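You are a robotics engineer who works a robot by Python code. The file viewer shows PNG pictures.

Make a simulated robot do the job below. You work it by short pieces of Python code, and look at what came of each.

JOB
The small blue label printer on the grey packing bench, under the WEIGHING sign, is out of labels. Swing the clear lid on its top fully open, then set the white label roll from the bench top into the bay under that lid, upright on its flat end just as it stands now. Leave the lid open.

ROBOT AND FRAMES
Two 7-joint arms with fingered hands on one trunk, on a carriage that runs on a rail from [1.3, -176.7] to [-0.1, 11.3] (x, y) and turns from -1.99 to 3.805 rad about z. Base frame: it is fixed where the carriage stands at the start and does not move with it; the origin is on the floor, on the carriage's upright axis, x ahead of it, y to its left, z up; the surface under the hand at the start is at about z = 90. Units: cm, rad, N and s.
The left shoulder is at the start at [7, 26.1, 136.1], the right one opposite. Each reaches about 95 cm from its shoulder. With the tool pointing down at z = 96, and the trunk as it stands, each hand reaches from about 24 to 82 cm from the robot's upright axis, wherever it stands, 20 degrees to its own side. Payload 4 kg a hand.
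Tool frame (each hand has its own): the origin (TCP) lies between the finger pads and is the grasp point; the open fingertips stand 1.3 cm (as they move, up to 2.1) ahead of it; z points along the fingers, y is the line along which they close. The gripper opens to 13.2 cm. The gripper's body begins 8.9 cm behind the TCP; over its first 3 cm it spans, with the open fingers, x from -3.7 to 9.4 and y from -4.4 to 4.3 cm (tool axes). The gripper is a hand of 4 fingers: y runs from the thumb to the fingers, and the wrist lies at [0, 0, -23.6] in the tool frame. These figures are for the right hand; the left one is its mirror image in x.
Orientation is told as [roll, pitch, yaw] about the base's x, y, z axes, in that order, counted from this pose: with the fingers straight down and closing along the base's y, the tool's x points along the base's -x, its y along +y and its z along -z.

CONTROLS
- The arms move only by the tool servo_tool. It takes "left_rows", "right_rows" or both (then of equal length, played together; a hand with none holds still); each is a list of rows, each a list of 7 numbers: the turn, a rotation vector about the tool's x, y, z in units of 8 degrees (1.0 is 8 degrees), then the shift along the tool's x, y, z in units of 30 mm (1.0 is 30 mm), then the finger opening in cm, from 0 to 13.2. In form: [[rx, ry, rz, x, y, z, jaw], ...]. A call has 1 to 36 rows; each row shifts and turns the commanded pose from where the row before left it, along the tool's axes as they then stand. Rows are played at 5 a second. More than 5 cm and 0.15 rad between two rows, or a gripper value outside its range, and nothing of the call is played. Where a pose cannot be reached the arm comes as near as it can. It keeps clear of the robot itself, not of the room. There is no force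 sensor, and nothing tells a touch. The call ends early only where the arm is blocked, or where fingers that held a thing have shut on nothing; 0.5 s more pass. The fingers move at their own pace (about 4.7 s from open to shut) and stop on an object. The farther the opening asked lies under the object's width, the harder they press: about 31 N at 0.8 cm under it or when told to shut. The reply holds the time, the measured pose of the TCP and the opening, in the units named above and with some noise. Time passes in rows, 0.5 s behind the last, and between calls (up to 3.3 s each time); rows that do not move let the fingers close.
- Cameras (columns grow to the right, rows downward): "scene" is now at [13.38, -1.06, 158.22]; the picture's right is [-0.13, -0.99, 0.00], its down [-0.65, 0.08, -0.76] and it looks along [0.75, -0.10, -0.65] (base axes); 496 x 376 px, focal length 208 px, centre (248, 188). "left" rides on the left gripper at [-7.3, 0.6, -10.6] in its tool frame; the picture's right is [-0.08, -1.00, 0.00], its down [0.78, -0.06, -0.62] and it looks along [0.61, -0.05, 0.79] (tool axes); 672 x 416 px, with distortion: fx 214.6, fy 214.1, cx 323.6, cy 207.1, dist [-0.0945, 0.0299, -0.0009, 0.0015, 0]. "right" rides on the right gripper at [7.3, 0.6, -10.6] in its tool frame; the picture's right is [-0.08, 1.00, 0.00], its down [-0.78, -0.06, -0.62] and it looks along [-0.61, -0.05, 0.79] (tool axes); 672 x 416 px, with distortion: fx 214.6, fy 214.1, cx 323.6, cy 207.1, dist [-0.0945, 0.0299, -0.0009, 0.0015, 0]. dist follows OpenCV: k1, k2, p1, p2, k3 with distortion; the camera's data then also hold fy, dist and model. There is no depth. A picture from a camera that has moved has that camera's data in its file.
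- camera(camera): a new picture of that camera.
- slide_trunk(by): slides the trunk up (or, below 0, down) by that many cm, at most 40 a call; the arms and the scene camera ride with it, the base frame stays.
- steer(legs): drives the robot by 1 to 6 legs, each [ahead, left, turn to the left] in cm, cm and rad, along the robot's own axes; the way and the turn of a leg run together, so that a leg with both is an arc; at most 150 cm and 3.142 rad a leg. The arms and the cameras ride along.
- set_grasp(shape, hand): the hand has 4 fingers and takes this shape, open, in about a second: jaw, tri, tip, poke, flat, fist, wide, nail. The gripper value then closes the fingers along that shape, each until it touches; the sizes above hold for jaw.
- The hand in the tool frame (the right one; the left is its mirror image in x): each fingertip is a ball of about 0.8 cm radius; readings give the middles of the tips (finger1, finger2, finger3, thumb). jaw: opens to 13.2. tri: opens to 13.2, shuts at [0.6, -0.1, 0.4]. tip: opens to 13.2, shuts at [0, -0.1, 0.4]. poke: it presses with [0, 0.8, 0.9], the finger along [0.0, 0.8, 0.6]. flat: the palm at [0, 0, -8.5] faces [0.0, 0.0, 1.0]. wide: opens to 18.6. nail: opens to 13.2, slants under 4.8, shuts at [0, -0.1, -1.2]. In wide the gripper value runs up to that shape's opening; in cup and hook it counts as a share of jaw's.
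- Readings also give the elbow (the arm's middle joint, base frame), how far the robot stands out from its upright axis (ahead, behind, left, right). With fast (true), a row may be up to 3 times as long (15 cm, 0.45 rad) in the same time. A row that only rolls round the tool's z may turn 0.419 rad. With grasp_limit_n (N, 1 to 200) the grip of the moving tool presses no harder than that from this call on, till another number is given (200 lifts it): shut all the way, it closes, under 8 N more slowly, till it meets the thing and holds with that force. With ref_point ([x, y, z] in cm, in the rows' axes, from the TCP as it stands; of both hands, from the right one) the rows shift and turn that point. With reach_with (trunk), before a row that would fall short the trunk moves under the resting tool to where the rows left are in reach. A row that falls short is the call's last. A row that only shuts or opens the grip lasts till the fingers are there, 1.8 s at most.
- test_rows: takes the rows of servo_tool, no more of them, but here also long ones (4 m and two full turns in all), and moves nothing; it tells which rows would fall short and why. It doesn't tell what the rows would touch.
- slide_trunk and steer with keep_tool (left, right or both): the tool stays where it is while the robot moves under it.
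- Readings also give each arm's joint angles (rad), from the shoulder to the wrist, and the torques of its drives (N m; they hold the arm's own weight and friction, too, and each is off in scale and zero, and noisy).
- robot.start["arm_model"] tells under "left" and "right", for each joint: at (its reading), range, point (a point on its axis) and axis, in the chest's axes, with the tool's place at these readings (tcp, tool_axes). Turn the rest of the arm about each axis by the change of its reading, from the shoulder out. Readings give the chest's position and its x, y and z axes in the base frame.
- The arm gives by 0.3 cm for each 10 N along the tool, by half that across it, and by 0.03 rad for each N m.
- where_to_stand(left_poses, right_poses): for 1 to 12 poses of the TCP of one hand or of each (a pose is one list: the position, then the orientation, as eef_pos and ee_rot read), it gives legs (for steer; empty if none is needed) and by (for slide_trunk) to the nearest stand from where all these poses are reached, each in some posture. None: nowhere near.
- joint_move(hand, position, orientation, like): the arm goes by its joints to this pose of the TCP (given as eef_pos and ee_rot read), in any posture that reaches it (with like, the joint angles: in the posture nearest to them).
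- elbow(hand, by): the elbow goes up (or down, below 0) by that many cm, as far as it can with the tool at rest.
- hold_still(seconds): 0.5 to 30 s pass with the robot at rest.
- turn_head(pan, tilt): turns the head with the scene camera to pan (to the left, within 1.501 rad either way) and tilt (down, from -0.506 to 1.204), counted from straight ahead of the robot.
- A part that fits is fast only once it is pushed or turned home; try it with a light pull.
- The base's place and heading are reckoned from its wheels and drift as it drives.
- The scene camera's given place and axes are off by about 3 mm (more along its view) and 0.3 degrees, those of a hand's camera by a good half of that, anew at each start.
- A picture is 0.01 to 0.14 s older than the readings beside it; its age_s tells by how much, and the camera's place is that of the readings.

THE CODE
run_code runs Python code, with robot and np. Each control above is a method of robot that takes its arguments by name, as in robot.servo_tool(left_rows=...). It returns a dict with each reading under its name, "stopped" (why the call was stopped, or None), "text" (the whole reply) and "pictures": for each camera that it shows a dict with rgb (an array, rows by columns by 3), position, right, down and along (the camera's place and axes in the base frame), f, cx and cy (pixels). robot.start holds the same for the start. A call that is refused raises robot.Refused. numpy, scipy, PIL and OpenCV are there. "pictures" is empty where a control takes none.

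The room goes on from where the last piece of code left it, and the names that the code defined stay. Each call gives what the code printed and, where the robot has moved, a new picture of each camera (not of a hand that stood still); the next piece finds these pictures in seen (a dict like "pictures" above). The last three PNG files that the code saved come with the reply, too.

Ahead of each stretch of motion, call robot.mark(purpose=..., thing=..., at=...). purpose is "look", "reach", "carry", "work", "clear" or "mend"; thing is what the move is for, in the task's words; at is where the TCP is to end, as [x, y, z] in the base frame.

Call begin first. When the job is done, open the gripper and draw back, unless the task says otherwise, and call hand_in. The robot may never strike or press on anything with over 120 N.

Request:
begin()

```text
The code runs in /workdir/runs/start0.
time_s: 0.0
left_eef_pos: [58.9, 37.24, 125.88]
left_ee_rot: [-0.001, 0.001, -0.001]
left_width: 13.17
left_shape: jaw
left_fingertips: [[-2.32, 7.45, 0.5], [0.04, 7.38, 0.54], [2.24, 7.4, 0.49], [-0.05, -7.56, 0.39]]
left_joint angles: [1.503, 0.874, -1.058, 1.354, -1.724, 2.009, -1.136]
left_joint torques: [24.29, 2.43, 8.4, 0.32, 0.46, 0.18, 0.03]
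left_elbow: [33.02, 52.69, 135.87]
right_eef_pos: [53.53, -12.07, 135.3]
right_ee_rot: [0.0, -0.001, 0.001]
right_width: 13.19
right_shape: jaw
right_fingertips: [[2.26, 7.48, 0.45], [0.02, 7.44, 0.6], [-2.36, 7.43, 0.45], [0.03, -7.51, 0.43]]
right_joint angles: [2.183, 0.463, -1.883, 1.429, -1.033, 1.635, 2.468]
right_joint torques: [17.33, -0.58, 6.8, -3.0, 0.8, -0.05, -0.01]
right_elbow: [36.01, -40.03, 154.98]
trunk travel left (down, up): [-83.8, 10.2]
robot x, y, heading: [0.04, 0.11, 0.002]
stands out: [69.0, 21.9, 60.7, 197.8]
chest position: [0.02, 0.01, 136.1]
chest axes: [[1.0, 0.0, 0.0], [0.0, 1.0, 0.0], [0.0, 0.0, 1.0]]
head pan, tilt: [-0.127, 0.71]
at 0 s; pictures: scene, right, left
```

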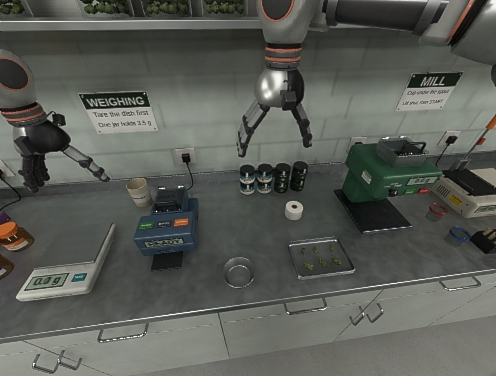

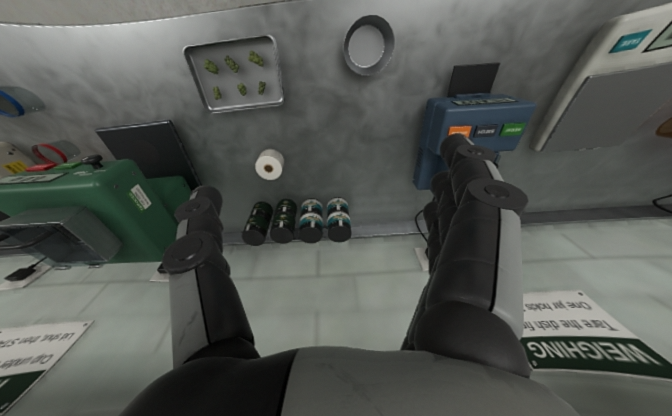

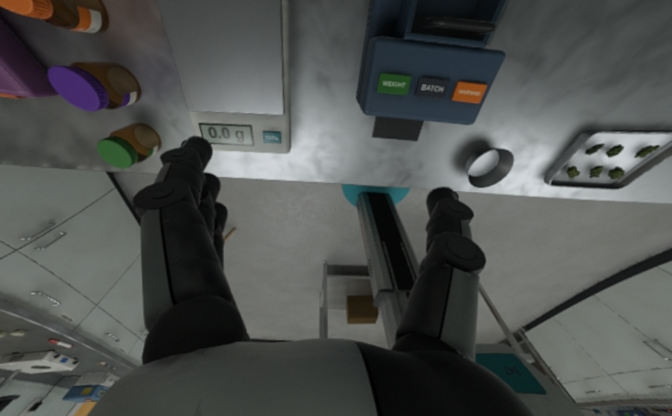

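```python
from PIL import Image
import cv2, json
S=robot.start
print(S.keys())
for k,p in S['pictures'].items():
    print(k,{a:(b if a!='rgb' else b.shape) for a,b in p.items()})
print(S['arm_model'])
def crop(p,box,s,name):
    im=Image.fromarray(p['rgb']).crop(box)
    im=im.resize((int(im.width*s),int(im.height*s)),Image.BICUBIC); im.save(name)
crop(S['pictures']['scene'],(110,160,230,290),8,'a.png')
crop(S['pictures']['left'],(330,0,540,160),5,'b.png')
crop(S['pictures']['right'],(390,40,560,220),5,'c.png')
```

```text
dict_keys(['stopped', 'text', 'time_s', 'left_eef_pos', 'left_ee_rot', 'left_width', 'left_shape', 'left_fingertips', 'left_joint angles', 'left_joint torques', 'left_elbow', 'right_eef_pos', 'right_ee_rot', 'right_width', 'right_shape', 'right_fingertips', 'right_joint angles', 'right_joint torques', 'right_elbow', 'trunk travel left (down, up)', 'robot x, y, heading', 'stands out', 'chest position', 'chest axes', 'head pan, tilt', 'pictures', 'arm_model'])
scene {'position': array([ 13.38,  -1.06, 158.22]), 'right': array([-0.1262, -0.992 ,  0.    ]), 'down': array([-0.6471,  0.0823, -0.758 ]), 'along': array([ 0.7519, -0.0957, -0.6523]), 'f': 208.0, 'cx': 248.0, 'cy': 188.0, 'age_s': 0.014, 'rgb': (376, 496, 3)}
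right {'position': array([ 46.28, -11.57, 146.02]), 'right': array([ 7.76e-02,  9.97e-01, -4.00e-04]), 'down': array([ 0.785 , -0.0608,  0.6165]), 'along': array([ 0.6146, -0.0482, -0.7873]), 'f': 214.6, 'cx': 323.6, 'cy': 207.1, 'fy': 214.1, 'dist': array([-0.0945,  0.0299, -0.0009,  0.0015,  0.    ]), 'model': 'radial', 'age_s': 0.023, 'rgb': (416, 672, 3)}
left {'position': array([ 66.33,  37.81, 136.55]), 'right': array([ 7.76e-02, -9.97e-01, -7.00e-04]), 'down': array([-0.7854, -0.0615,  0.6159]), 'along': array([-0.6141, -0.0473, -0.7878]), 'f': 214.6, 'cx': 323.6, 'cy': 207.1, 'fy': 214.1, 'dist': array([-0.0945,  0.0299, -0.0009,  0.0015,  0.    ]), 'model': 'radial', 'age_s': 0.026, 'rgb': (416, 672, 3)}
{'left': {'at': [1.50308, 0.87458, -1.05749, 1.35385, -1.72386, 2.00957, -1.13691], 'range': [[-1.15192, 2.96706], [-0.40143, 2.56563], [-2.56563, 2.56563], [0.03491, 2.51327], [-2.86234, 2.86234], [-2.00713, 2.00713], [-3.00197, 3.00197]], 'point': [[7.0, 18.79, 0.0], [7.0, 26.1, 0.0], [14.15, 34.68, -0.48], [33.04, 52.94, -0.22], [43.21, 51.64, 3.84], [58.94, 37.21, 13.38], [58.94, 37.21, 7.88]], 'axis': [[0.0, -1.0, 0.0], [0.0677, 0.0, 0.9977], [-0.6399, -0.7672, 0.0434], [0.3169, -0.3149, -0.8947], [-0.8214, 0.3805, -0.4249], [0.4203, 0.9074, 0.0], [0.0, 0.0, 1.0]], 'slides': [False, False, False, False, False, False, False], 'tcp': [58.94, 37.21, -10.25], 'tool_axes': [[-1.0, -0.0001, 0.0], [-0.0001, 1.0, 0.0], [0.0, 0.0, -1.0]]}, 'right': {'at': [2.18323, 0.46216, -1.88338, 1.42873, -1.03376, 1.63607, 2.46877], 'range': [[-1.15192, 2.96706], [-0.40143, 2.56563], [-2.56563, 2.56563], [0.03491, 2.51327], [-2.86234, 2.86234], [-2.00713, 2.00713], [-3.00197, 3.00197]], 'point': [[7.0, -18.8, 0.0], [7.0, -26.11, 0.0], [15.19, -31.09, 5.75], [35.93, -40.05, 19.15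], [44.55, -33.56, 21.44], [53.47, -12.0, 22.9], [53.47, -12.0, 17.4]], 'axis': [[0.0, -1.0, 0.0], [0.5748, 0.0, -0.8183], [0.7324, -0.4459, 0.5145], [-0.4348, 0.2752, 0.8574], [0.6223, 0.78, 0.0653], [-0.7817, 0.6236, 0.0], [0.0, 0.0001, -1.0]], 'slides': [False, False, False, False, False, False, False], 'tcp': [53.47, -12.0, -0.73], 'tool_axes': [[-1.0, 0.0005, 0.0], [0.0005, 1.0, 0.0001], [0.0, 0.0001, -1.0]]}}
at 0 s; pictures: a.png, b.png, c.png
```

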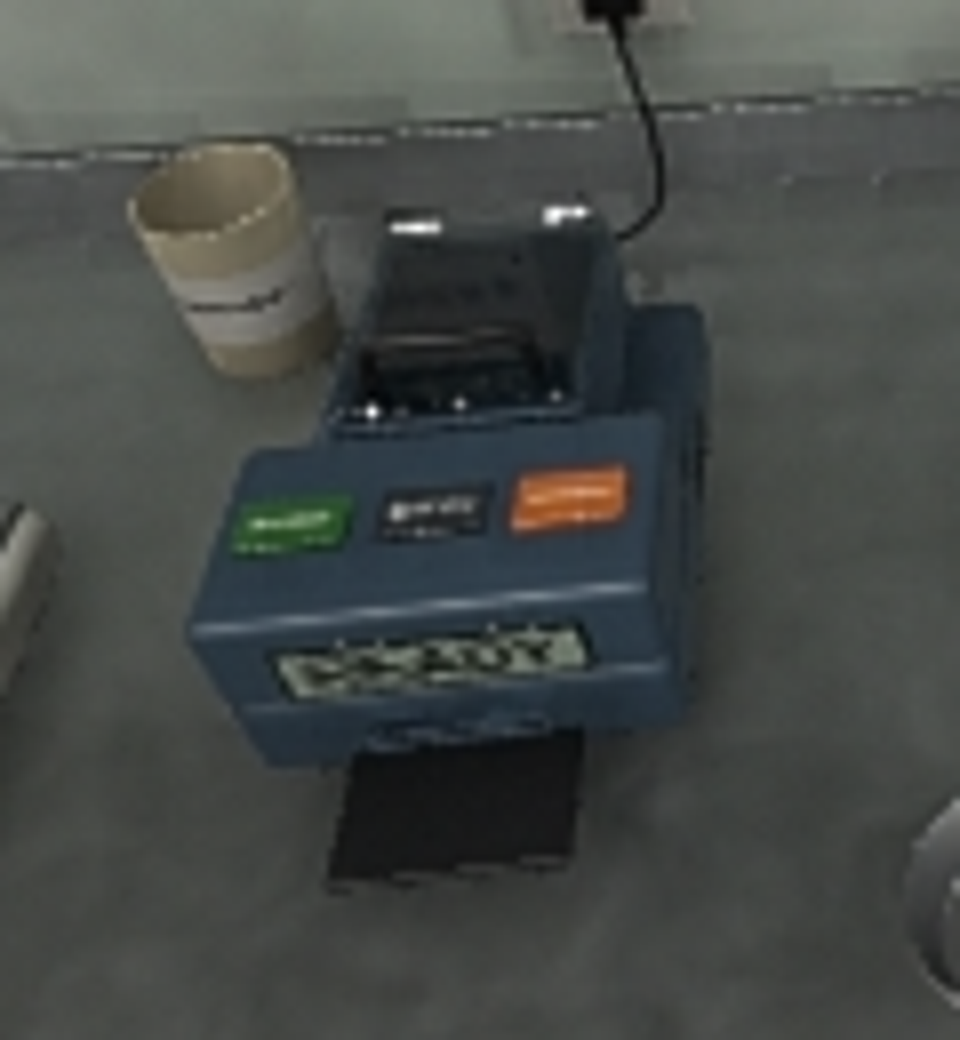

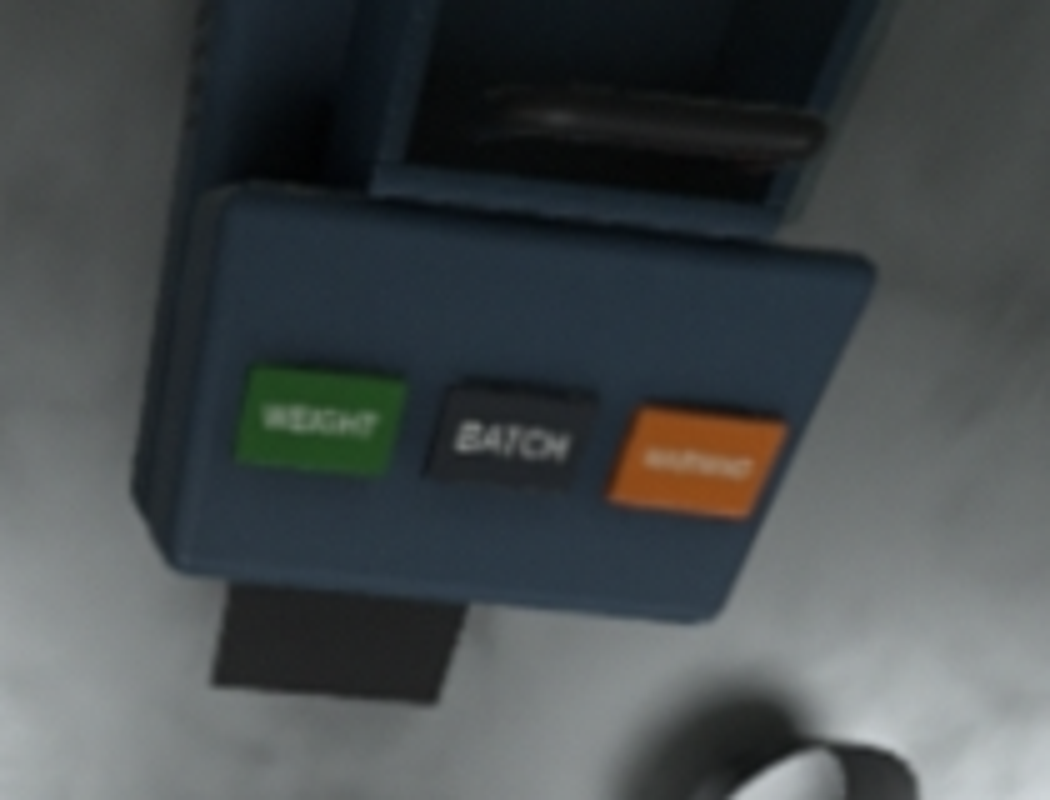

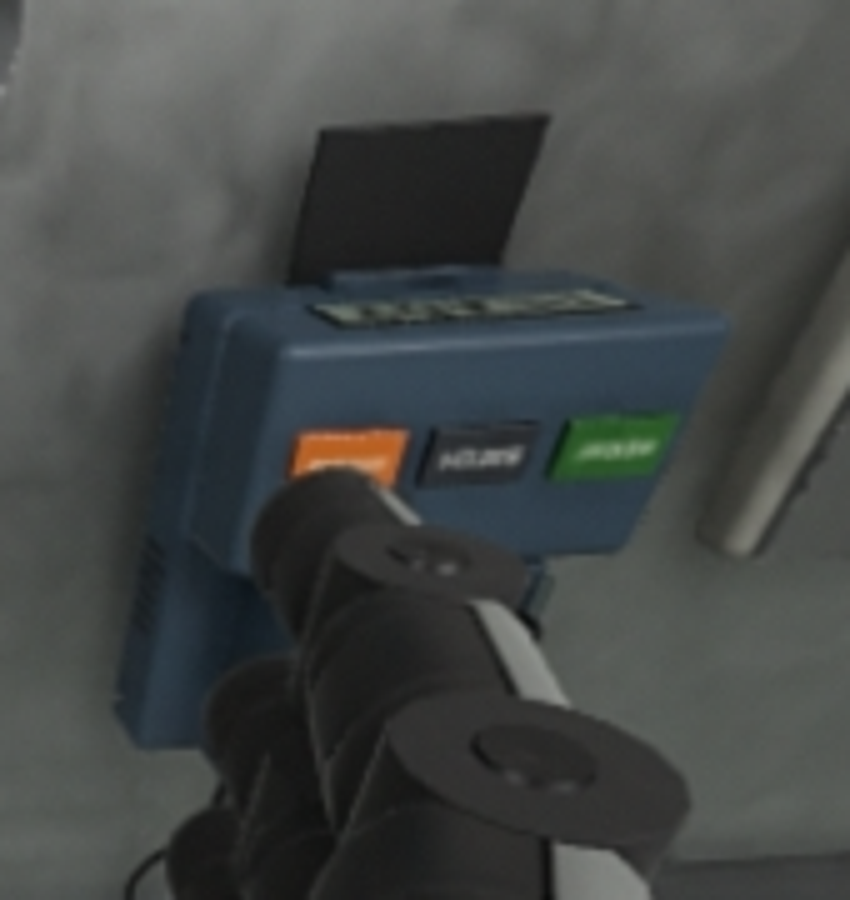

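```python
from scipy.spatial.transform import Rotation as Rot
def ray(p,u,v):
    if 'dist' in p:
        K=np.array([[p['f'],0,p['cx']],[0,p['fy'],p['cy']],[0,0,1]])
        x,y=cv2.undistortPointsIter(np.array([[[u,v]]],float),K,np.array(p['dist']),None,None,(3,100,1e-9))[0,0]
    else:
        x=(u-p['cx'])/p['f']; y=(v-p['cy'])/p['f']
    d=x*p['right']+y*p['down']+p['along']
    return np.array(p['position']),d/np.linalg.norm(d)
def onz(p,u,v,z):
    o,d=ray(p,u,v); return o+d*(z-o[2])/d[2]
def tri(*obs):
    A=np.zeros((3,3));b=np.zeros(3);R=[]
    for p,u,v in obs:
        o,d=ray(p,u,v);M=np.eye(3)-np.outer(d,d);A+=M;b+=M@o;R.append((o,M))
    X=np.linalg.solve(A,b)
    return X.round(2),[round(float(np.linalg.norm(M@(X-o))),2) for o,M in R]
def proj(p,X):
    X=np.atleast_2d(X)-p['position']
    c=np.stack([X@p['right'],X@p['down'],X@p['along']],1)
    x=c[:,0]/c[:,2];y=c[:,1]/c[:,2]
    if 'dist' in p:
        k1,k2,p1,p2,k3=p['dist'];r=x*x+y*y;g=1+k1*r+k2*r*r+k3*r**3
        x,y=x*g+2*p1*x*y+p2*(r+2*x*x),y*g+p1*(r+2*y*y)+2*p2*x*y
        return np.stack([p['f']*x+p['cx'],p['fy']*y+p['cy']],1)
    return np.stack([p['f']*x+p['cx'],p['f']*y+p['cy']],1)
def avg(cam,n=8):
    ps=[robot.camera(camera=cam)['pictures'][cam] for i in range(n)]
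    p=dict(ps[0]); p['rgb']=np.mean([q['rgb'] for q in ps],0).round().astype(np.uint8)
    for k in ('position','right','down','along'): p[k]=np.mean([q[k] for q in ps],0)
    return p
def crop(p,box,s,name,g=1.0,pts=None,grid=True):
    a=(255*(p['rgb']/255.)**g).astype(np.uint8)
    im=Image.fromarray(a).crop(box)
    im=np.array(im.resize((int(im.width*s),int(im.height*s)),Image.BICUBIC))
    if grid:
        for u in range((box[0]+9)//10*10,box[2],10):
            x=int((u+.5-box[0])*s); cv2.line(im,(x,0),(x,8),(255,255,0),1); cv2.putText(im,str(u),(x-12,20),0,0.38,(255,255,0),1)
        for v in range((box[1]+9)//10*10,box[3],10):
            y=int((v+.5-box[1])*s); cv2.line(im,(0,y),(8,y),(255,255,0),1); cv2.putText(im,str(v),(10,y+4),0,0.38,(255,255,0),1)
    if pts is not None:
        for u,v in proj(p,pts):
            cv2.circle(im,(int((u+.5-box[0])*s),int((v+.5-box[1])*s)),2,(255,0,0),-1)
    Image.fromarray(im).save(name)
s0=avg('scene');l0=avg('left');r0=avg('right')
crop(s0,(135,175,205,240),14,'a.png',0.6)
crop(l0,(370,0,520,100),7,'b.png',0.55)
crop(s0,(0,0,496,376),2.5,'c.png',0.8,grid=False)
```

```text
at 0 s; pictures: a.png, b.png, c.png
```

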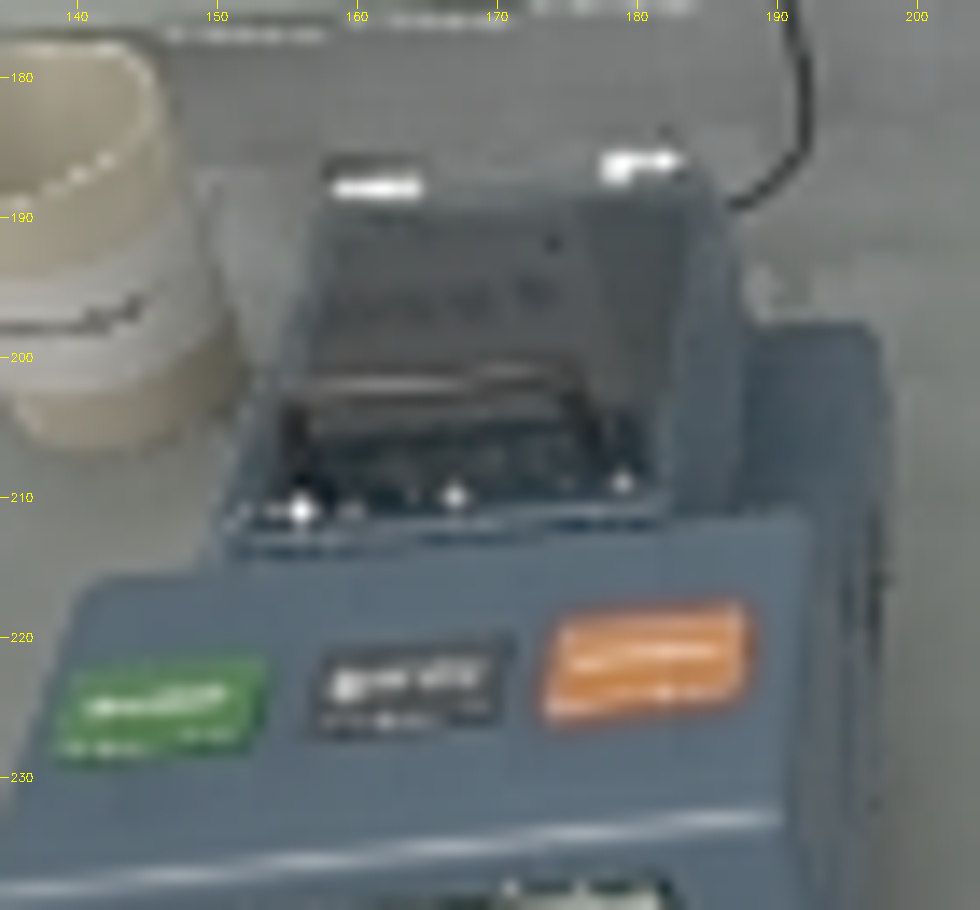

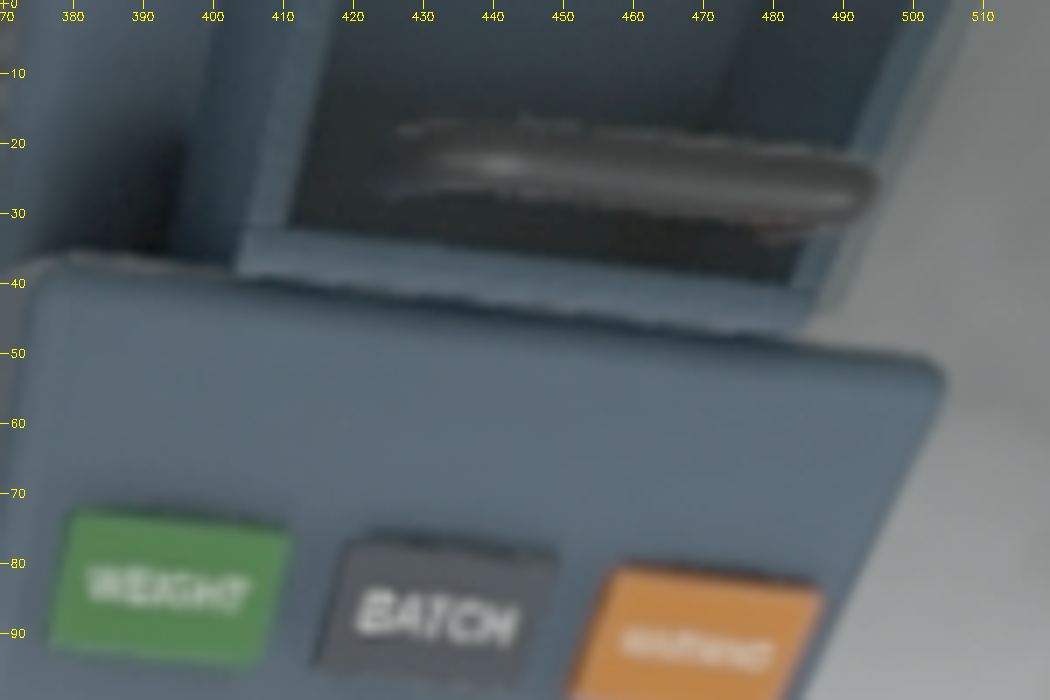

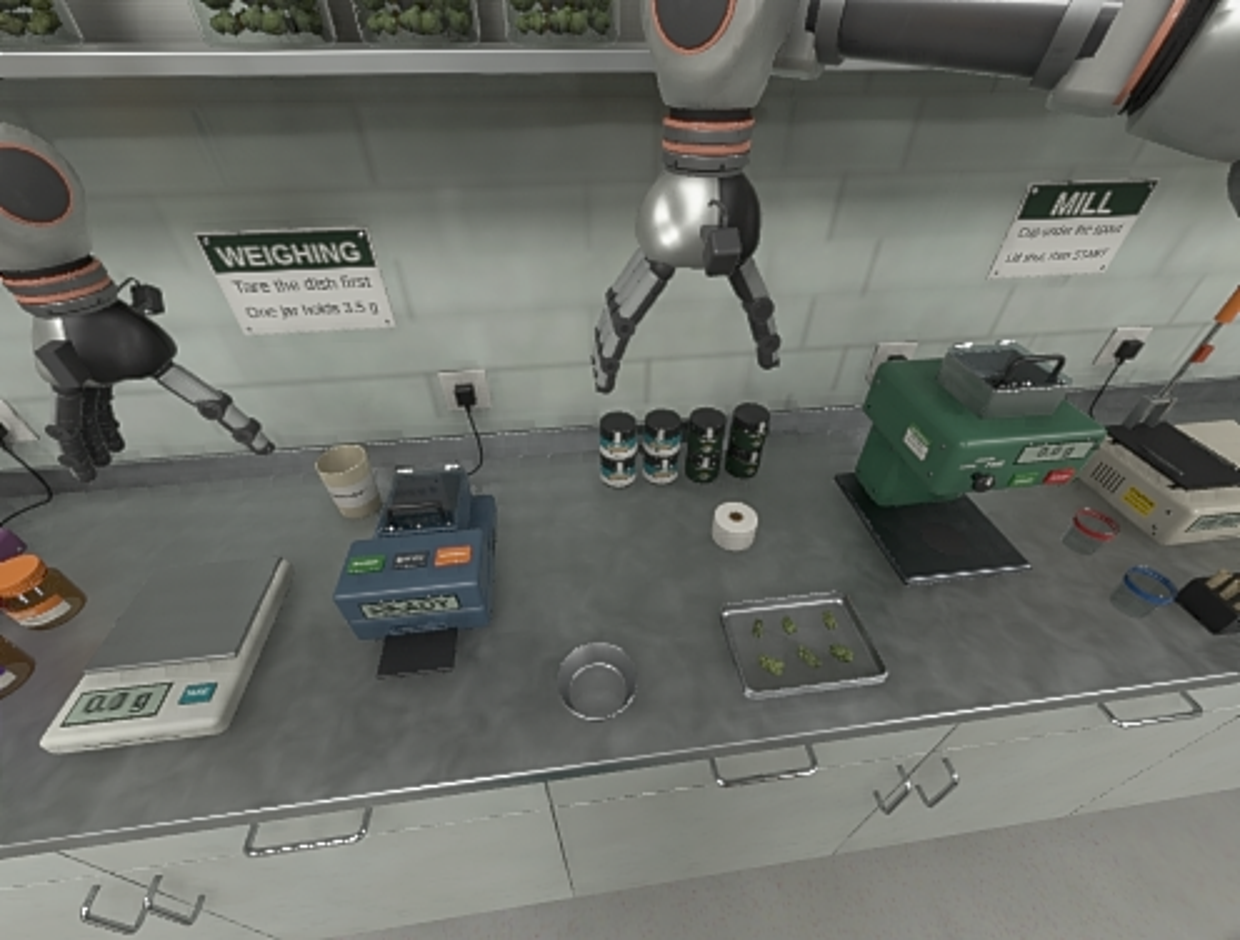

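```python
print('green',tri((s0,146,224.6),(l0,394,83.5),(r0,390+615/5-.5,40+447/5-.5)))
print('batch',tri((s0,163.7,223),(l0,432,87.5),(r0,390+480/5-.5,40+457/5-.5)))
print('orange',tri((s0,180.7,221.5),(l0,469,92)))
print('mat fl',tri((s0,110+328/8-.5,160+882/8-.5),(l0,330+212/5-.5,686/5-.5),(r0,390+550/5-.5,40+113/5-.5)))
print('mat fr',tri((s0,110+573/8-.5,160+860/8-.5),(l0,330+438/5-.5,703/5-.5),(r0,390+320/5-.5,40+130/5-.5)))
print('bar right',tri((s0,175,201.3),(l0,489,26.5)))
print('bar left',tri((s0,155.5,202.7),(l0,437,22.5)))
print('bay front left outer',tri((s0,150,212.7),(l0,403.5,38.5)))
print('bay front right outer',tri((s0,182.5,210.5),(l0,484,47)))
for z in (102,103,104,105): print(z,onz(s0,161.5,187.7,z),onz(s0,180.5,186,z))
print('wall',onz(s0,220,183,90),onz(s0,100,191,90),'edge',onz(s0,220,306,90),onz(s0,20,336,90))
crop(s0,(275,190,315,230),20,'a.png',1)
crop(r0,(245,140,295,190),16,'b.png',1)
crop(l0,(0,0,672,416),1.8,'c.png',0.7,grid=False)
```

```text
green (array([ 62.81,  27.48, 102.33]), [0.32, 0.03, 0.34])
batch (array([ 62.91,  21.71, 102.22]), [0.28, 0.03, 0.28])
orange (array([ 62.95,  16.1 , 102.48]), [0.02, 0.02])
mat fl (array([51.47, 26.47, 92.56]), [0.36, 0.09, 0.4])
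mat fr (array([51.52, 16.58, 92.26]), [0.26, 0.07, 0.29])
bar right (array([ 70.27,  18.57, 105.15]), [0.24, 0.24])
bar left (array([ 69.92,  25.13, 105.73]), [0.14, 0.14])
bay front left outer (array([ 68.27,  27.59, 102.63]), [0.14, 0.14])
bay front right outer (array([ 68.49,  16.27, 102.01]), [0.12, 0.12])
102 [ 82.90452561  26.28306027 102.        ] [ 83.02848674  18.58890726 102.        ]
103 [ 81.6678745   25.79670203 103.        ] [ 81.7896307   18.23940696 103.        ]
104 [ 80.43122338  25.31034379 104.        ] [ 80.55077466  17.88990665 104.        ]
105 [ 79.19457227  24.82398555 105.        ] [ 79.31191862  17.54040634 105.        ]
wall [97.77763122  2.79815703 90.        ] [98.99671221 61.82162443 90.        ] edge [38.70495043  4.26790338 90.        ] [37.9853115  59.06494665 90.        ]
at 0 s; pictures: a.png, b.png, c.png
```

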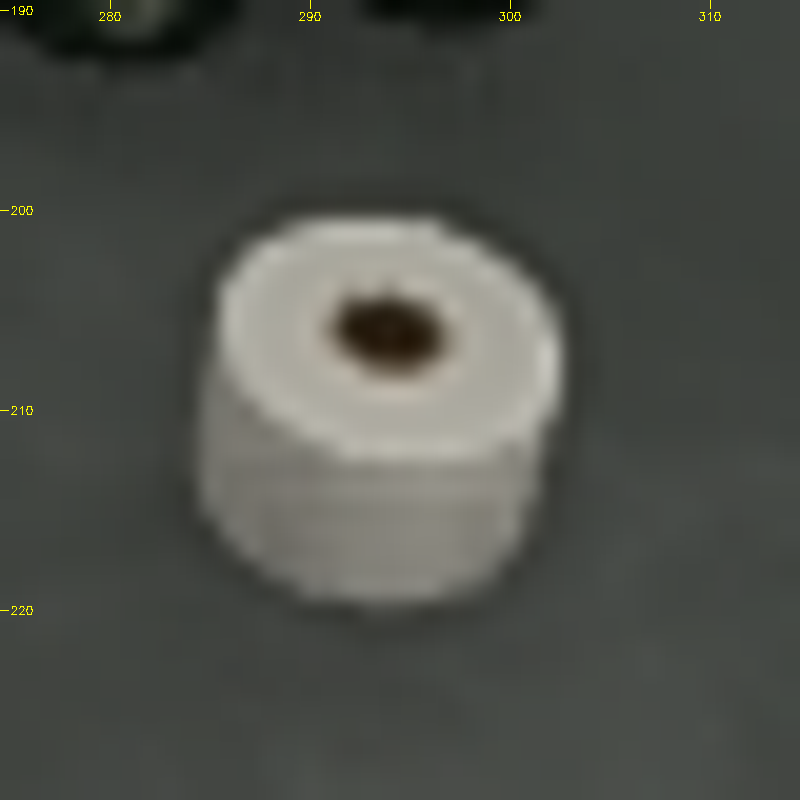

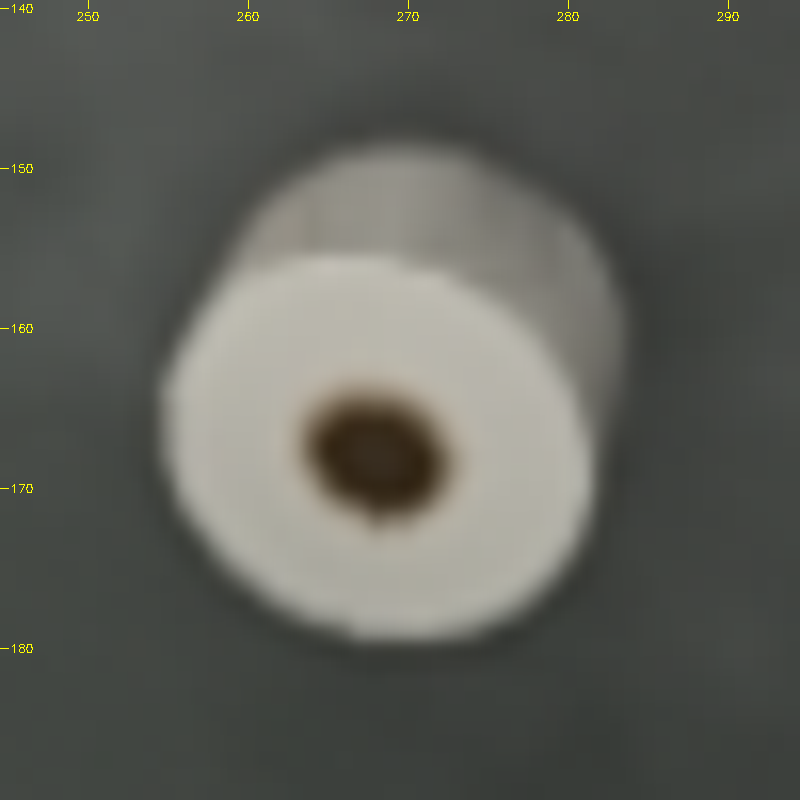

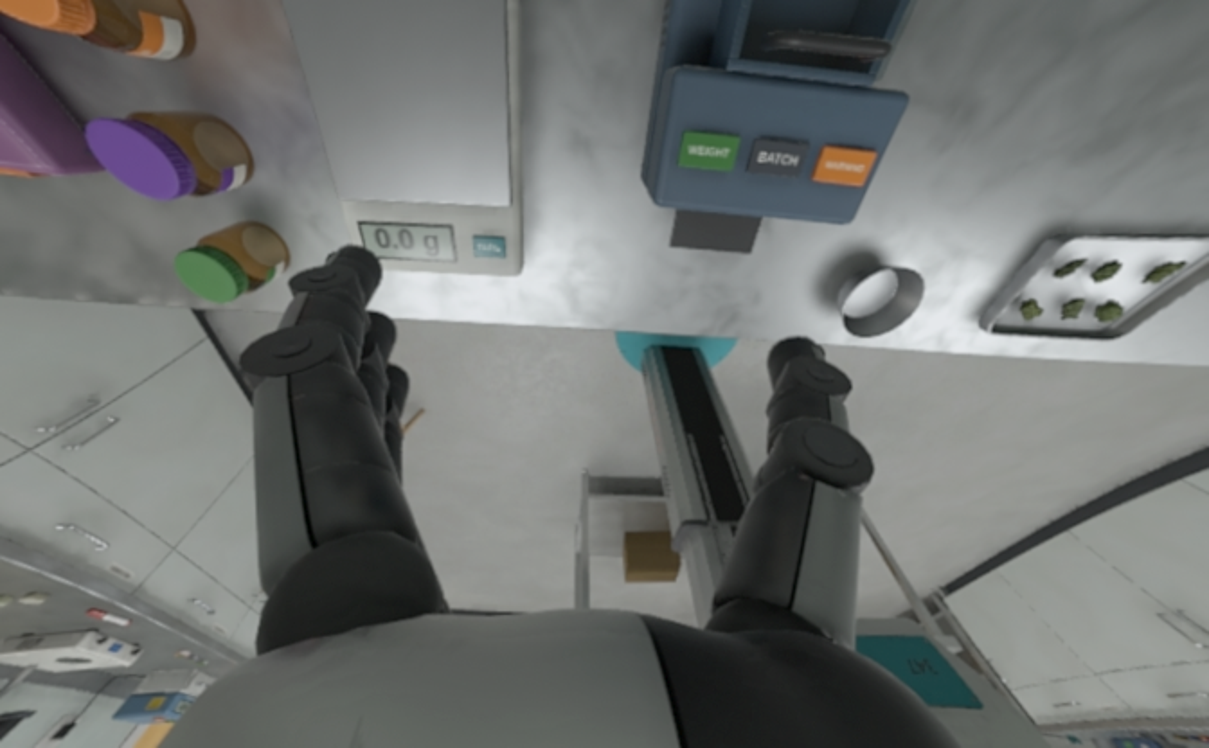

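```python
print('roll top',tri((s0,293.9,206.2),(r0,268,167.8)))
for z in (94,94.5,95,95.5):
    print(z,onz(s0,293.9,206.2,z).round(2),onz(r0,268,167.8,z).round(2),
      np.linalg.norm(onz(r0,254.5,166,z)-onz(r0,281.5,169,z)).round(2),np.linalg.norm(onz(s0,285.3,205,z)-onz(s0,302.7,207.5,z)).round(2))
print(onz(r0,270,148.4,90),onz(r0,266.5,155.3,94.5),onz(s0,293.5,219.8,90),onz(s0,295,212.6,94.5))
# other things
print('cup',onz(s0,144,203,90))
print('dish',tri((s0,239,276),(r0,366,46)))
print('jars',onz(s0,248,193,90),onz(s0,298,190,90))
print('tray',tri((s0,298,278),(r0,274,35)),tri((s0,354,272),(r0,183,46)))
# wall sign
print('outlet',tri((s0,185,157),(r0,430,256)))
print(np.array(S['left_elbow']))
```

```text
roll top (array([ 71.26, -27.93,  95.9 ]), [0.2, 0.2])
94 [ 73.02 -28.53  94.  ] [ 72.18 -28.77  94.  ] 7.35 7.38
94.5 [ 72.56 -28.32  94.5 ] [ 71.93 -28.6   94.5 ] 7.28 7.32
95 [ 72.1 -28.1  95. ] [ 71.68 -28.43  95.  ] 7.21 7.26
95.5 [ 71.63 -27.89  95.5 ] [ 71.43 -28.27  95.5 ] 7.14 7.2
[ 68.31601188 -28.16093285  90.        ] [ 68.32735266 -28.16129485  94.5       ] [ 68.91625503 -27.71240978  90.        ] [ 68.93292539 -27.69375699  94.5       ]
cup [87.52209859 38.14055246 90.        ]
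dish (array([46.82, -2.48, 90.79]), [0.19, 0.19])
jars [ 88.29700438 -10.59540373  90.        ] [ 87.3664165  -35.53985501  90.        ]
tray (array([ 43.35, -21.46,  91.66]), [0.13, 0.13]) (array([ 43.16, -41.08,  91.38]), [0.35, 0.35])
outlet (array([101.92,  18.02, 103.87]), [0.46, 0.46])
[ 33.02  52.69 135.87]
at 0 s; pictures: none, as the robot has not moved
```

```python
np.set_printoptions(precision=2,suppress=True,linewidth=160)
for z in (102,102.5,103):
    print(z,'inner',onz(l0,411,32.3,z),onz(l0,482,40.5,z),onz(l0,416.5,0,z),onz(l0,499,0,z),'outer',onz(l0,403.5,38.5,z),onz(l0,484,47,z),'lid',onz(l0,489.5,44,z),onz(l0,510,0,z))
    print('  scene back rim',onz(s0,157.5,190,z),onz(s0,183.5,188.5,z),'front',onz(s0,150,212.7,z),onz(s0,182.5,210.5,z))
def onx(p,u,v,x):
    o,d=ray(p,u,v); return o+d*(x-o[0])/d[0]
def ony(p,u,v,y):
    o,d=ray(p,u,v); return o+d*(y-o[1])/d[1]
for x in (79,80,81): print('floor',onx(s0,167,205.2,x))
print('deck',ony(s0,187.7,198,16.3),ony(s0,196,197.5,12.5))
print('shelf',onx(s0,150,30,102),onx(s0,150,28,75),onx(s0,150,28,80), 'upstand',onx(s0,220,171.5,100))
R0=np.diag([-1.,1,-1])
def Rof(rpy): return Rot.from_euler('xyz',rpy).as_matrix()@R0
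def rpy(R): return Rot.from_matrix(R@R0.T).as_euler('xyz')
def Ry(d): return Rot.from_euler('y',d,degrees=True).as_matrix()
def Rx(d): return Rot.from_euler('x',d,degrees=True).as_matrix()
def Rz(d): return Rot.from_euler('z',d,degrees=True).as_matrix()
for hand in ('left','right'):
  for yaw in (90,-90):
    P=[[70.1,22,105.4,*rpy(Ry(-20)@Rz(yaw)@R0)],[85,22,114,*rpy(Ry(15)@Rz(yaw)@R0)],[71.8,-28.3,94,0,0,0],[74.5,22,101,0,0,0.78]]
    try:
        r=robot.where_to_stand(**{hand+'_poses':[list(map(float,q)) for q in P]}); print(hand,yaw,r['text'])
    except Exception as e: print(e)
```

```text
102 inner [ 68.96  26.73 102.  ] [ 69.05  17.01 102.  ] [ 72.06  27.04 102.  ] [ 72.81  17.1  102.  ] outer [ 68.21  27.51 102.  ] [ 68.41  16.36 102.  ] lid [ 68.79  15.8  102.  ] [ 72.88  15.8  102.  ]
  scene back rim [ 81.62  27.64 102.  ] [ 81.23  17.17 102.  ] front [ 69.01  27.83 102.  ] [ 68.63  16.21 102.  ]
102.5 inner [ 68.92  26.89 102.5 ] [ 69.01  17.31 102.5 ] [ 71.98  27.19 102.5 ] [ 72.72  17.4  102.5 ] outer [ 68.19  27.66 102.5 ] [ 68.38  16.67 102.5 ] lid [ 68.75  16.12 102.5 ] [ 72.78  16.12 102.5 ]
  scene back rim [ 81.01  27.38 102.5 ] [ 80.63  17.01 102.5 ] front [ 68.51  27.57 102.5 ] [ 68.14  16.06 102.5 ]
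103 inner [ 68.88  27.05 103.  ] [ 68.97  17.61 103.  ] [ 71.9   27.35 103.  ] [ 72.62  17.7  103.  ] outer [ 68.16  27.81 103.  ] [ 68.35  16.98 103.  ] lid [ 68.72  16.44 103.  ] [ 72.69  16.43 103.  ]
  scene back rim [ 80.4   27.13 103.  ] [ 80.03  16.85 103.  ] front [ 68.02  27.32 103.  ] [ 67.65  15.9  103.  ]
floor [79.   25.05 95.46]
floor [80.   25.45 94.5 ]
floor [81.   25.84 93.54]
deck [80.52 16.3  97.17] [78.89 12.5  98.53]
shelf [102.    19.97 153.02] [ 75.    13.46 154.96] [ 80.    14.63 154.7 ] upstand [100.     2.25  95.68]
left 90 legs: [[0.0, 0.0, -1.047]]
by: -10.0
left -90 legs: [[0.0, 0.0, -1.047]]
by: -10.0
right 90 legs: [[-0.08, 10.99, 0.0], [0.0, 0.0, 1.047]]
by: 0.0
right -90 legs: [[-0.08, 10.99, 0.0], [0.0, 0.0, 1.047]]
by: 0.0
at 0 s; pictures: scene
```

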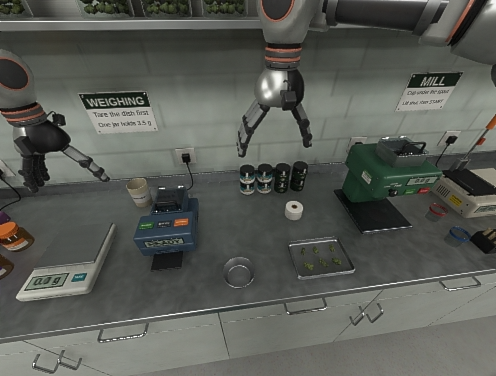

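```python
tp=np.array(S['right_eef_pos']); 
pts=[tp+R0@np.array([0,y,z]) for y in range(-8,9,2) for z in range(-10,3,2)]
crop(s0,(225,60,325,170),9,'a.png',0.7,pts=np.array(pts))
crop(s0,(0,90,125,205),8,'b.png',0.6)
AM=S['arm_model']
def fk(hand,q):
    m=AM[hand];R=np.eye(3);t=np.zeros(3);pts=[]
    for i in range(7):
        p=np.array(m['point'][i]);a=np.array(m['axis'][i]);a=a/np.linalg.norm(a)
        pts.append(R@p+t)
        Ri=Rot.from_rotvec(a*(q[i]-m['at'][i])).as_matrix()
        t=R@(p-Ri@p)+t;R=R@Ri
    return R@np.array(m['tcp'])+t,R@np.array(m['tool_axes']).T,np.array(pts)
print(fk('left',S['left_joint angles']))
```

```text
(array([ 58.95,  37.18, -10.27]), array([[-1., -0.,  0.],
       [-0.,  1.,  0.],
       [-0.,  0., -1.]]), array([[ 7.  , 18.79,  0.  ],
       [ 7.  , 26.1 ,  0.  ],
       [14.15, 34.68, -0.48],
       [33.06, 52.92, -0.22],
       [43.23, 51.62,  3.83],
       [58.95, 37.17, 13.36],
       [58.95, 37.17,  7.86]]))
at 0 s; pictures: a.png, b.png
```

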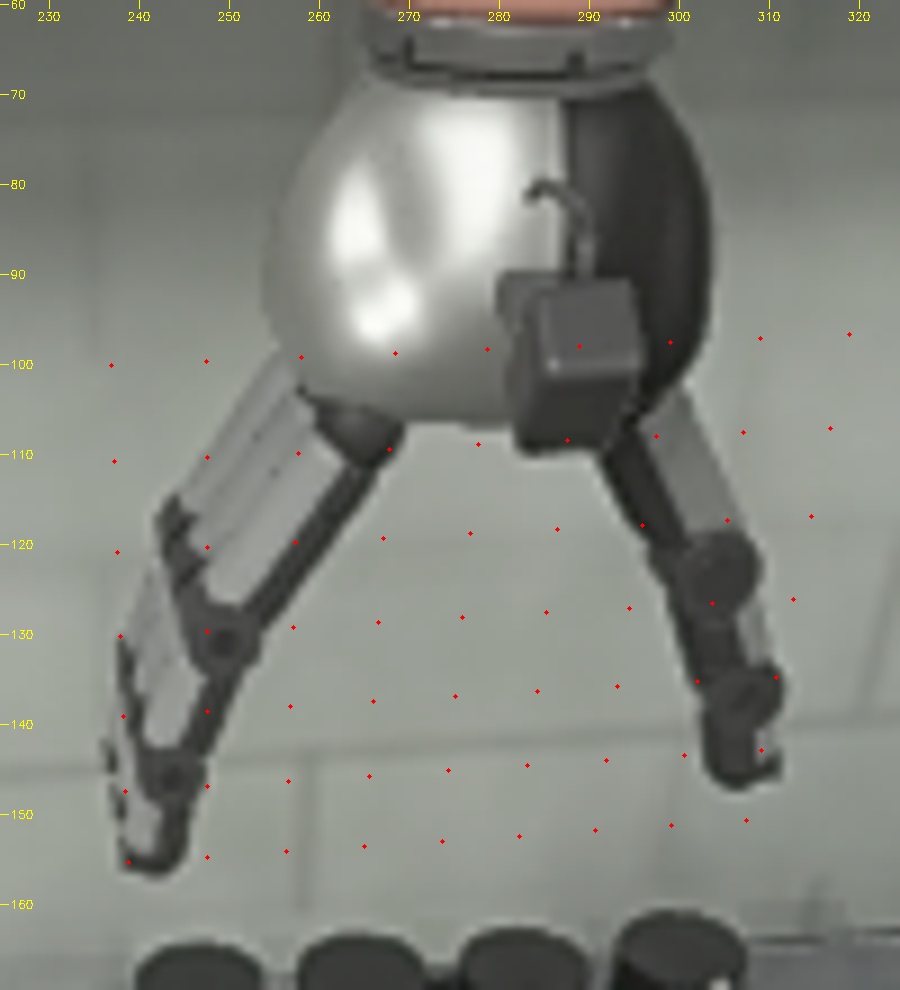

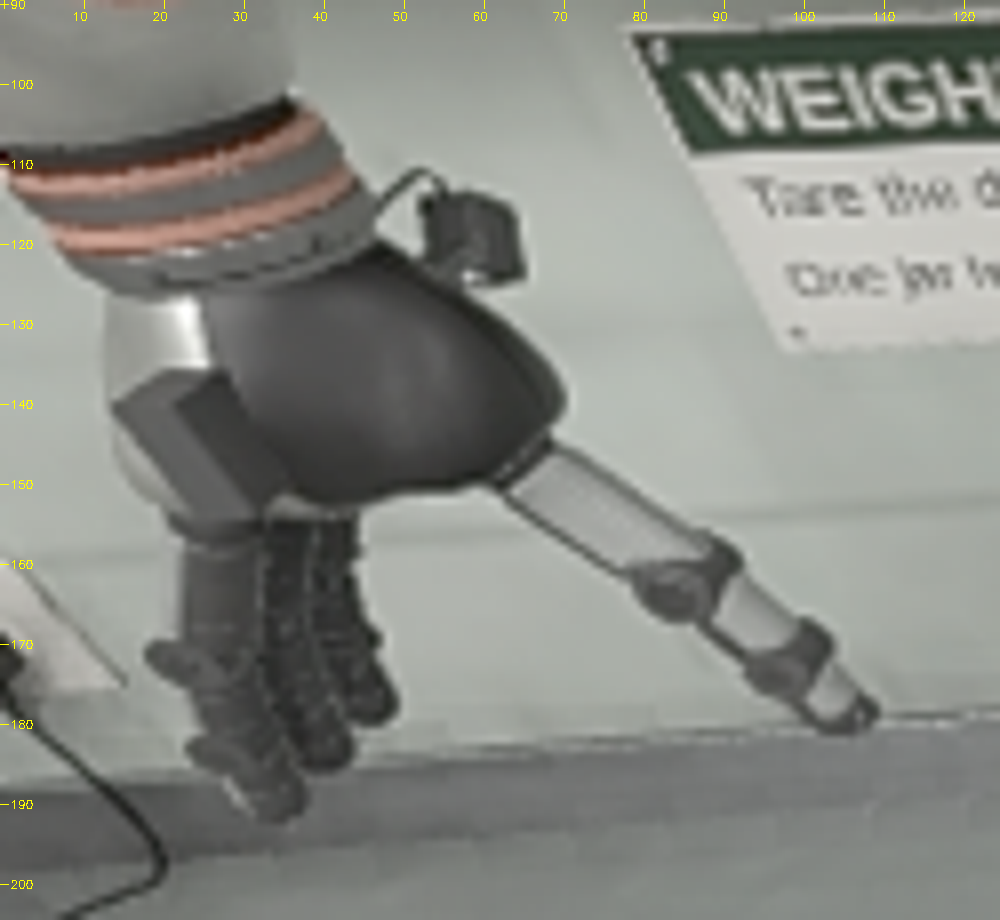

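```python
from scipy.optimize import least_squares
def ik(hand,P,R,q0,head,cy=0,cz=136.1,w=0.3):
    C=Rot.from_euler('z',head).as_matrix();c=np.array([0,cy,cz])
    Pl=C.T@(np.array(P)-c);Rl=C.T@R
    rg=np.array(AM[hand]['range']);q0=np.clip(q0,rg[:,0]+.021,rg[:,1]-.021)
    def f(q):
        p,r,_=fk(hand,q)
        return np.r_[p-Pl,20*Rot.from_matrix(r@Rl.T).as_rotvec(),w*(q-q0)]
    s=least_squares(f,q0,bounds=(rg[:,0]+.02,rg[:,1]-.02),max_nfev=60)
    return s.x,np.linalg.norm(s.fun[:6]),C@fk(hand,s.x)[2][3]+c
H=np.array([81.5,22,102.9])
def lidpt(p0,th): return H+Ry(th)@(np.array(p0)-H)
def interp(P0,R0_,P1,R1,n):
    rv=Rot.from_matrix(R1@R0_.T).as_rotvec()
    return [(np.array(P0)+(np.array(P1)-P0)*t,Rot.from_rotvec(rv*t).as_matrix()@R0_) for t in np.linspace(0,1,n+1)[1:]]
def chain(hand,way,head,cy=0,cz=136.1,q=None):
    q=np.array(S[hand+'_joint angles']) if q is None else np.array(q)
    C=Rot.from_euler('z',head).as_matrix();p,r,_=fk(hand,q);P=C@p+[0,cy,cz];R=C@r
    for nm,P1,R1 in way:
        for a,b in interp(P,R,P1,R1,5): q,e,el=ik(hand,a,b,q,head,cy,cz)
        P,R=np.array(P1),R1
        print('  ',nm,q,'err %.2f'%e,'elbow',el)
side=Rx(75)@Rz(-90)@R0
print(side)
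way2=[('th%d'%t,lidpt([70.1,18.5,105],t),Ry(t-15)@side) for t in (0,40,80,110)]
way1=[('th%d'%t,lidpt([70.1,22,104.4],t),Ry(-30+t*40/110)@R0) for t in (0,40,80,110)]
print('right side');chain('right',way2,1.0,0,130)
print('right end');chain('right',way1,1.0,11,136)
print('left end');chain('left',way1,-0.9,0,136)
```

```text
[[-0.    1.    0.  ]
 [ 0.26  0.    0.97]
 [ 0.97  0.   -0.26]]
right side
   th0 [ 1.94  1.77 -2.55  2.02  0.76  0.28  1.7 ] err 0.05 elbow [ 54.37 -31.86 125.51]
   th40 [ 1.25  1.67 -1.8   1.72  0.31  0.65  2.98] err 0.05 elbow [ 56.78 -29.07 129.51]
   th80 [-1.02  2.41 -0.61  1.56  1.57  1.69  2.98] err 3.82 elbow [ 60.74  -2.25 141.75]
   th110 [-0.47  1.76 -0.22  1.82  1.57  0.69  2.98] err 13.06 elbow [ 59.68 -23.34 134.24]
right end
   th0 [ 0.19  1.22 -0.18  2.02 -2.4   1.67  2.98] err 0.02 elbow [ 58.01 -11.36 123.46]
   th40 [ 0.42  1.21 -0.12  1.74 -2.12  1.82  2.71] err 0.00 elbow [ 59.48  -9.01 124.99]
   th80 [ 0.81  1.09 -0.24  1.22 -2.15  1.99  2.34] err 0.00 elbow [ 61.39  -2.35 125.91]
   th110 [ 1.2   0.96 -0.41  0.59 -2.34  1.97  2.  ] err 0.00 elbow [ 62.64   5.26 130.44]
left end
   th0 [ 1.26  2.15 -1.69  2.06 -2.1   0.84 -0.49] err 0.00 elbow [ 39.95  44.55 141.1 ]
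   th40 [ 1.24  2.07 -1.45  1.78 -1.62  1.16 -0.91] err 0.00 elbow [ 42.8   43.09 141.29]
   th80 [ 1.22  1.79 -1.28  1.25 -1.49  1.53 -1.2 ] err 0.00 elbow [ 51.1   37.2  138.56]
   th110 [ 1.32  1.45 -1.2   0.62 -1.67  1.79 -1.5 ] err 0.00 elbow [ 58.19  27.56 135.21]
at 0 s; pictures: none, as the robot has not moved
```

```python
for head,cz in ((-0.9,136),(-1.05,136),(-1.05,130)):
    print(head,cz)
    way=[('th%d'%t,lidpt([70.1,22,104.4],t),Ry(-30+t*45/115)@R0) for t in (0,60,100,115)]
    way+=[('over',[71.8,-28.3,110],Rz(-70)@R0),('roll',[71.8,-28.3,94],Rz(-70)@R0),('ov bay',[74.8,22,110],Rz(-90)@R0),('bay',[74.8,22,98],Rz(-90)@R0),('bay',[74.8,22,98],Rz(-135)@R0)]
    chain('left',way,head,0,cz)
```

```text
-0.9 136
   th0 [ 1.26  2.15 -1.69  2.06 -2.1   0.84 -0.49] err 0.00 elbow [ 39.95  44.55 141.1 ]
   th60 [ 1.25  1.93 -1.36  1.52 -1.51  1.38 -1.07] err 0.00 elbow [ 47.03  40.56 139.85]
   th100 [ 1.3   1.54 -1.23  0.79 -1.6   1.77 -1.41] err 0.00 elbow [ 56.6   30.41 135.86]
   th115 [ 1.46  1.28 -1.25  0.27 -1.81  1.86 -1.69] err 0.01 elbow [ 60.56  21.66 135.46]
   over [ 1.4   0.77 -1.3   1.04 -1.75  1.64 -1.65] err 0.00 elbow [ 61.19   3.14 132.02]
   roll [ 1.18  0.69 -1.34  0.87 -1.79  1.37 -1.72] err 0.00 elbow [ 59.36   1.61 125.02]
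   ov bay [ 1.15  1.92 -1.41  1.5  -1.41  1.35 -2.66] err 0.00 elbow [ 47.71  39.96 140.47]
   bay [ 1.1   1.8  -1.68  1.42 -1.36  1.03 -2.68] err 0.00 elbow [ 50.64  37.68 138.19]
   bay [ 0.44  1.85 -1.18  1.64 -1.57  0.82 -2.98] err 5.02 elbow [ 52.25  35.11 143.13]
-1.05 136
   th0 [ 1.4   2.42 -1.81  2.05 -2.06  0.82 -0.66] err 0.00 elbow [ 36.68  42.61 139.55]
   th60 [ 1.3   2.16 -1.48  1.53 -1.46  1.34 -1.15] err 0.00 elbow [ 45.78  38.31 141.14]
   th100 [ 1.22  1.78 -1.36  0.83 -1.41  1.68 -1.46] err 0.00 elbow [ 56.24  28.97 138.22]
   th115 [ 1.28  1.53 -1.25  0.37 -1.64  1.83 -1.69] err 0.01 elbow [ 60.58  21.44 135.69]
   over [ 1.37  1.04 -1.32  1.21 -1.69  1.61 -1.58] err 0.00 elbow [ 63.23   3.77 132.59]
   roll [ 1.13  0.96 -1.37  1.07 -1.71  1.31 -1.64] err 0.00 elbow [ 61.97   2.17 126.45]
   ov bay [ 1.17  2.14 -1.55  1.52 -1.33  1.26 -2.75] err 0.00 elbow [ 46.8   37.3  142.89]
   bay [ 1.24  2.01 -1.9   1.44 -1.31  0.98 -2.77] err 0.00 elbow [ 50.08  35.44 139.3 ]
   bay [ 0.71  2.   -1.59  1.68 -1.57  0.71 -2.98] err 5.57 elbow [ 52.6   31.58 145.43]
-1.05 130
   th0 [ 1.49  2.5  -1.66  2.08 -1.93  1.01 -0.81] err 0.00 elbow [ 33.92  43.43 132.11]
   th60 [ 1.32  2.17 -1.32  1.51 -1.48  1.52 -1.15] err 0.00 elbow [ 45.59  38.41 135.25]
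   th100 [ 1.17  1.77 -1.09  0.8  -1.56  1.85 -1.47] err 0.00 elbow [ 56.41  28.62 133.18]
   th115 [ 1.71  1.51 -1.27  0.36 -2.03  1.99 -1.72] err 0.06 elbow [ 60.71  21.03 131.67]
   over [ 1.57  1.05 -1.46  1.21 -1.61  1.68 -1.58] err 0.00 elbow [ 63.38   3.65 130.3 ]
   roll [ 1.31  1.01 -1.51  1.15 -1.63  1.37 -1.6 ] err 0.00 elbow [ 62.89   2.96 124.46]
   ov bay [ 1.38  2.15 -1.43  1.51 -1.47  1.56 -2.73] err 0.00 elbow [ 45.93  38.41 133.76]
   bay [ 1.47  2.11 -1.78  1.49 -1.49  1.27 -2.73] err 0.00 elbow [ 47.16  37.82 131.05]
   bay [ 0.8   2.1  -1.51  1.75 -1.57  0.88 -2.98] err 6.18 elbow [ 49.83  33.56 141.25]
at 0 s; pictures: none, as the robot has not moved
```

```python
robot.mark(purpose='reach',thing='clear lid of the label printer',at=[70.1,22,104.4])
r=robot.steer(legs=[[0,0,-0.95]],keep_tool='left')
print(r['text'])
r=robot.turn_head(pan=1.1,tilt=0.62)
print(r['stopped'],r['head pan, tilt'])
r=robot.set_grasp(shape='tip',hand='left')
print(r['text'])
last=r
```

```text
time_s: 7.9
left_eef_pos: [58.53, 37.84, 125.81]
left_ee_rot: [-0.005, -0.001, 0.008]
left_width: 13.17
left_shape: jaw
left_fingertips: [[-2.32, 7.45, 0.5], [0.04, 7.38, 0.54], [2.24, 7.4, 0.49], [-0.05, -7.56, 0.39]]
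left_joint angles: [1.485, 2.515, -1.215, 1.724, -1.447, 1.859, -1.382]
left_joint torques: [-8.71, 3.37, 8.12, -1.77, 0.6, 0.11, -0.03]
left_elbow: [28.37, 46.93, 139.5]
right_eef_pos: [21.96, -50.18, 135.35]
right_ee_rot: [0.0, 0.003, -0.939]
right_width: 13.19
right_shape: jaw
right_fingertips: [[2.26, 7.48, 0.45], [0.02, 7.44, 0.6], [-2.36, 7.43, 0.45], [0.03, -7.51, 0.43]]
right_joint angles: [2.183, 0.463, -1.883, 1.428, -1.033, 1.637, 2.468]
right_joint torques: [17.79, -0.78, 7.19, -3.05, 0.86, -0.03, 0.05]
right_elbow: [-11.23, -52.7, 155.2]
trunk travel left (down, up): [-83.8, 10.2]
robot x, y, heading: [0.19, 0.21, -0.941]
stands out: [167.5, 33.3, 79.6, 125.6]
chest position: [0.01, 0.01, 136.07]
chest axes: [[0.5914, -0.8064, 0.0], [0.8064, 0.5914, 0.0], [-0.0001, 0.0, 1.0]]
head pan, tilt: [-0.127, 0.71]
None [1.098, 0.62]
time_s: 10.6
left_eef_pos: [58.54, 37.83, 125.81]
left_ee_rot: [-0.005, -0.001, 0.01]
left_width: 13.18
left_shape: tip
left_fingertips: [[-2.21, 10.06, -1.1], [0.04, 7.38, 0.54], [2.29, 10.11, -1.13], [-0.05, -7.56, 0.39]]
left_joint angles: [1.485, 2.515, -1.215, 1.724, -1.449, 1.859, -1.382]
left_joint torques: [-8.95, 3.13, 8.65, -0.69, 0.54, 0.12, 0.03]
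left_elbow: [28.37, 46.93, 139.5]
right_eef_pos: [21.97, -50.18, 135.35]
right_ee_rot: [0.0, 0.003, -0.939]
right_width: 13.19
right_shape: jaw
right_fingertips: [[2.26, 7.48, 0.45], [0.02, 7.44, 0.6], [-2.36, 7.43, 0.45], [0.03, -7.51, 0.43]]
right_joint angles: [2.183, 0.463, -1.883, 1.428, -1.033, 1.637, 2.468]
right_joint torques: [17.21, -0.82, 7.14, -3.18, 0.8, -0.04, -0.01]
right_elbow: [-11.08, -52.71, 155.27]
trunk travel left (down, up): [-83.8, 10.2]
robot x, y, heading: [0.19, 0.21, -0.941]
stands out: [167.4, 33.3, 79.6, 125.6]
chest position: [0.02, 0.01, 136.07]
chest axes: [[0.5914, -0.8063, 0.0], [0.8063, 0.5914, 0.0], [0.0, 0.0, 1.0]]
head pan, tilt: [1.098, 0.62]
at 11 s; pictures: scene, right, left
```

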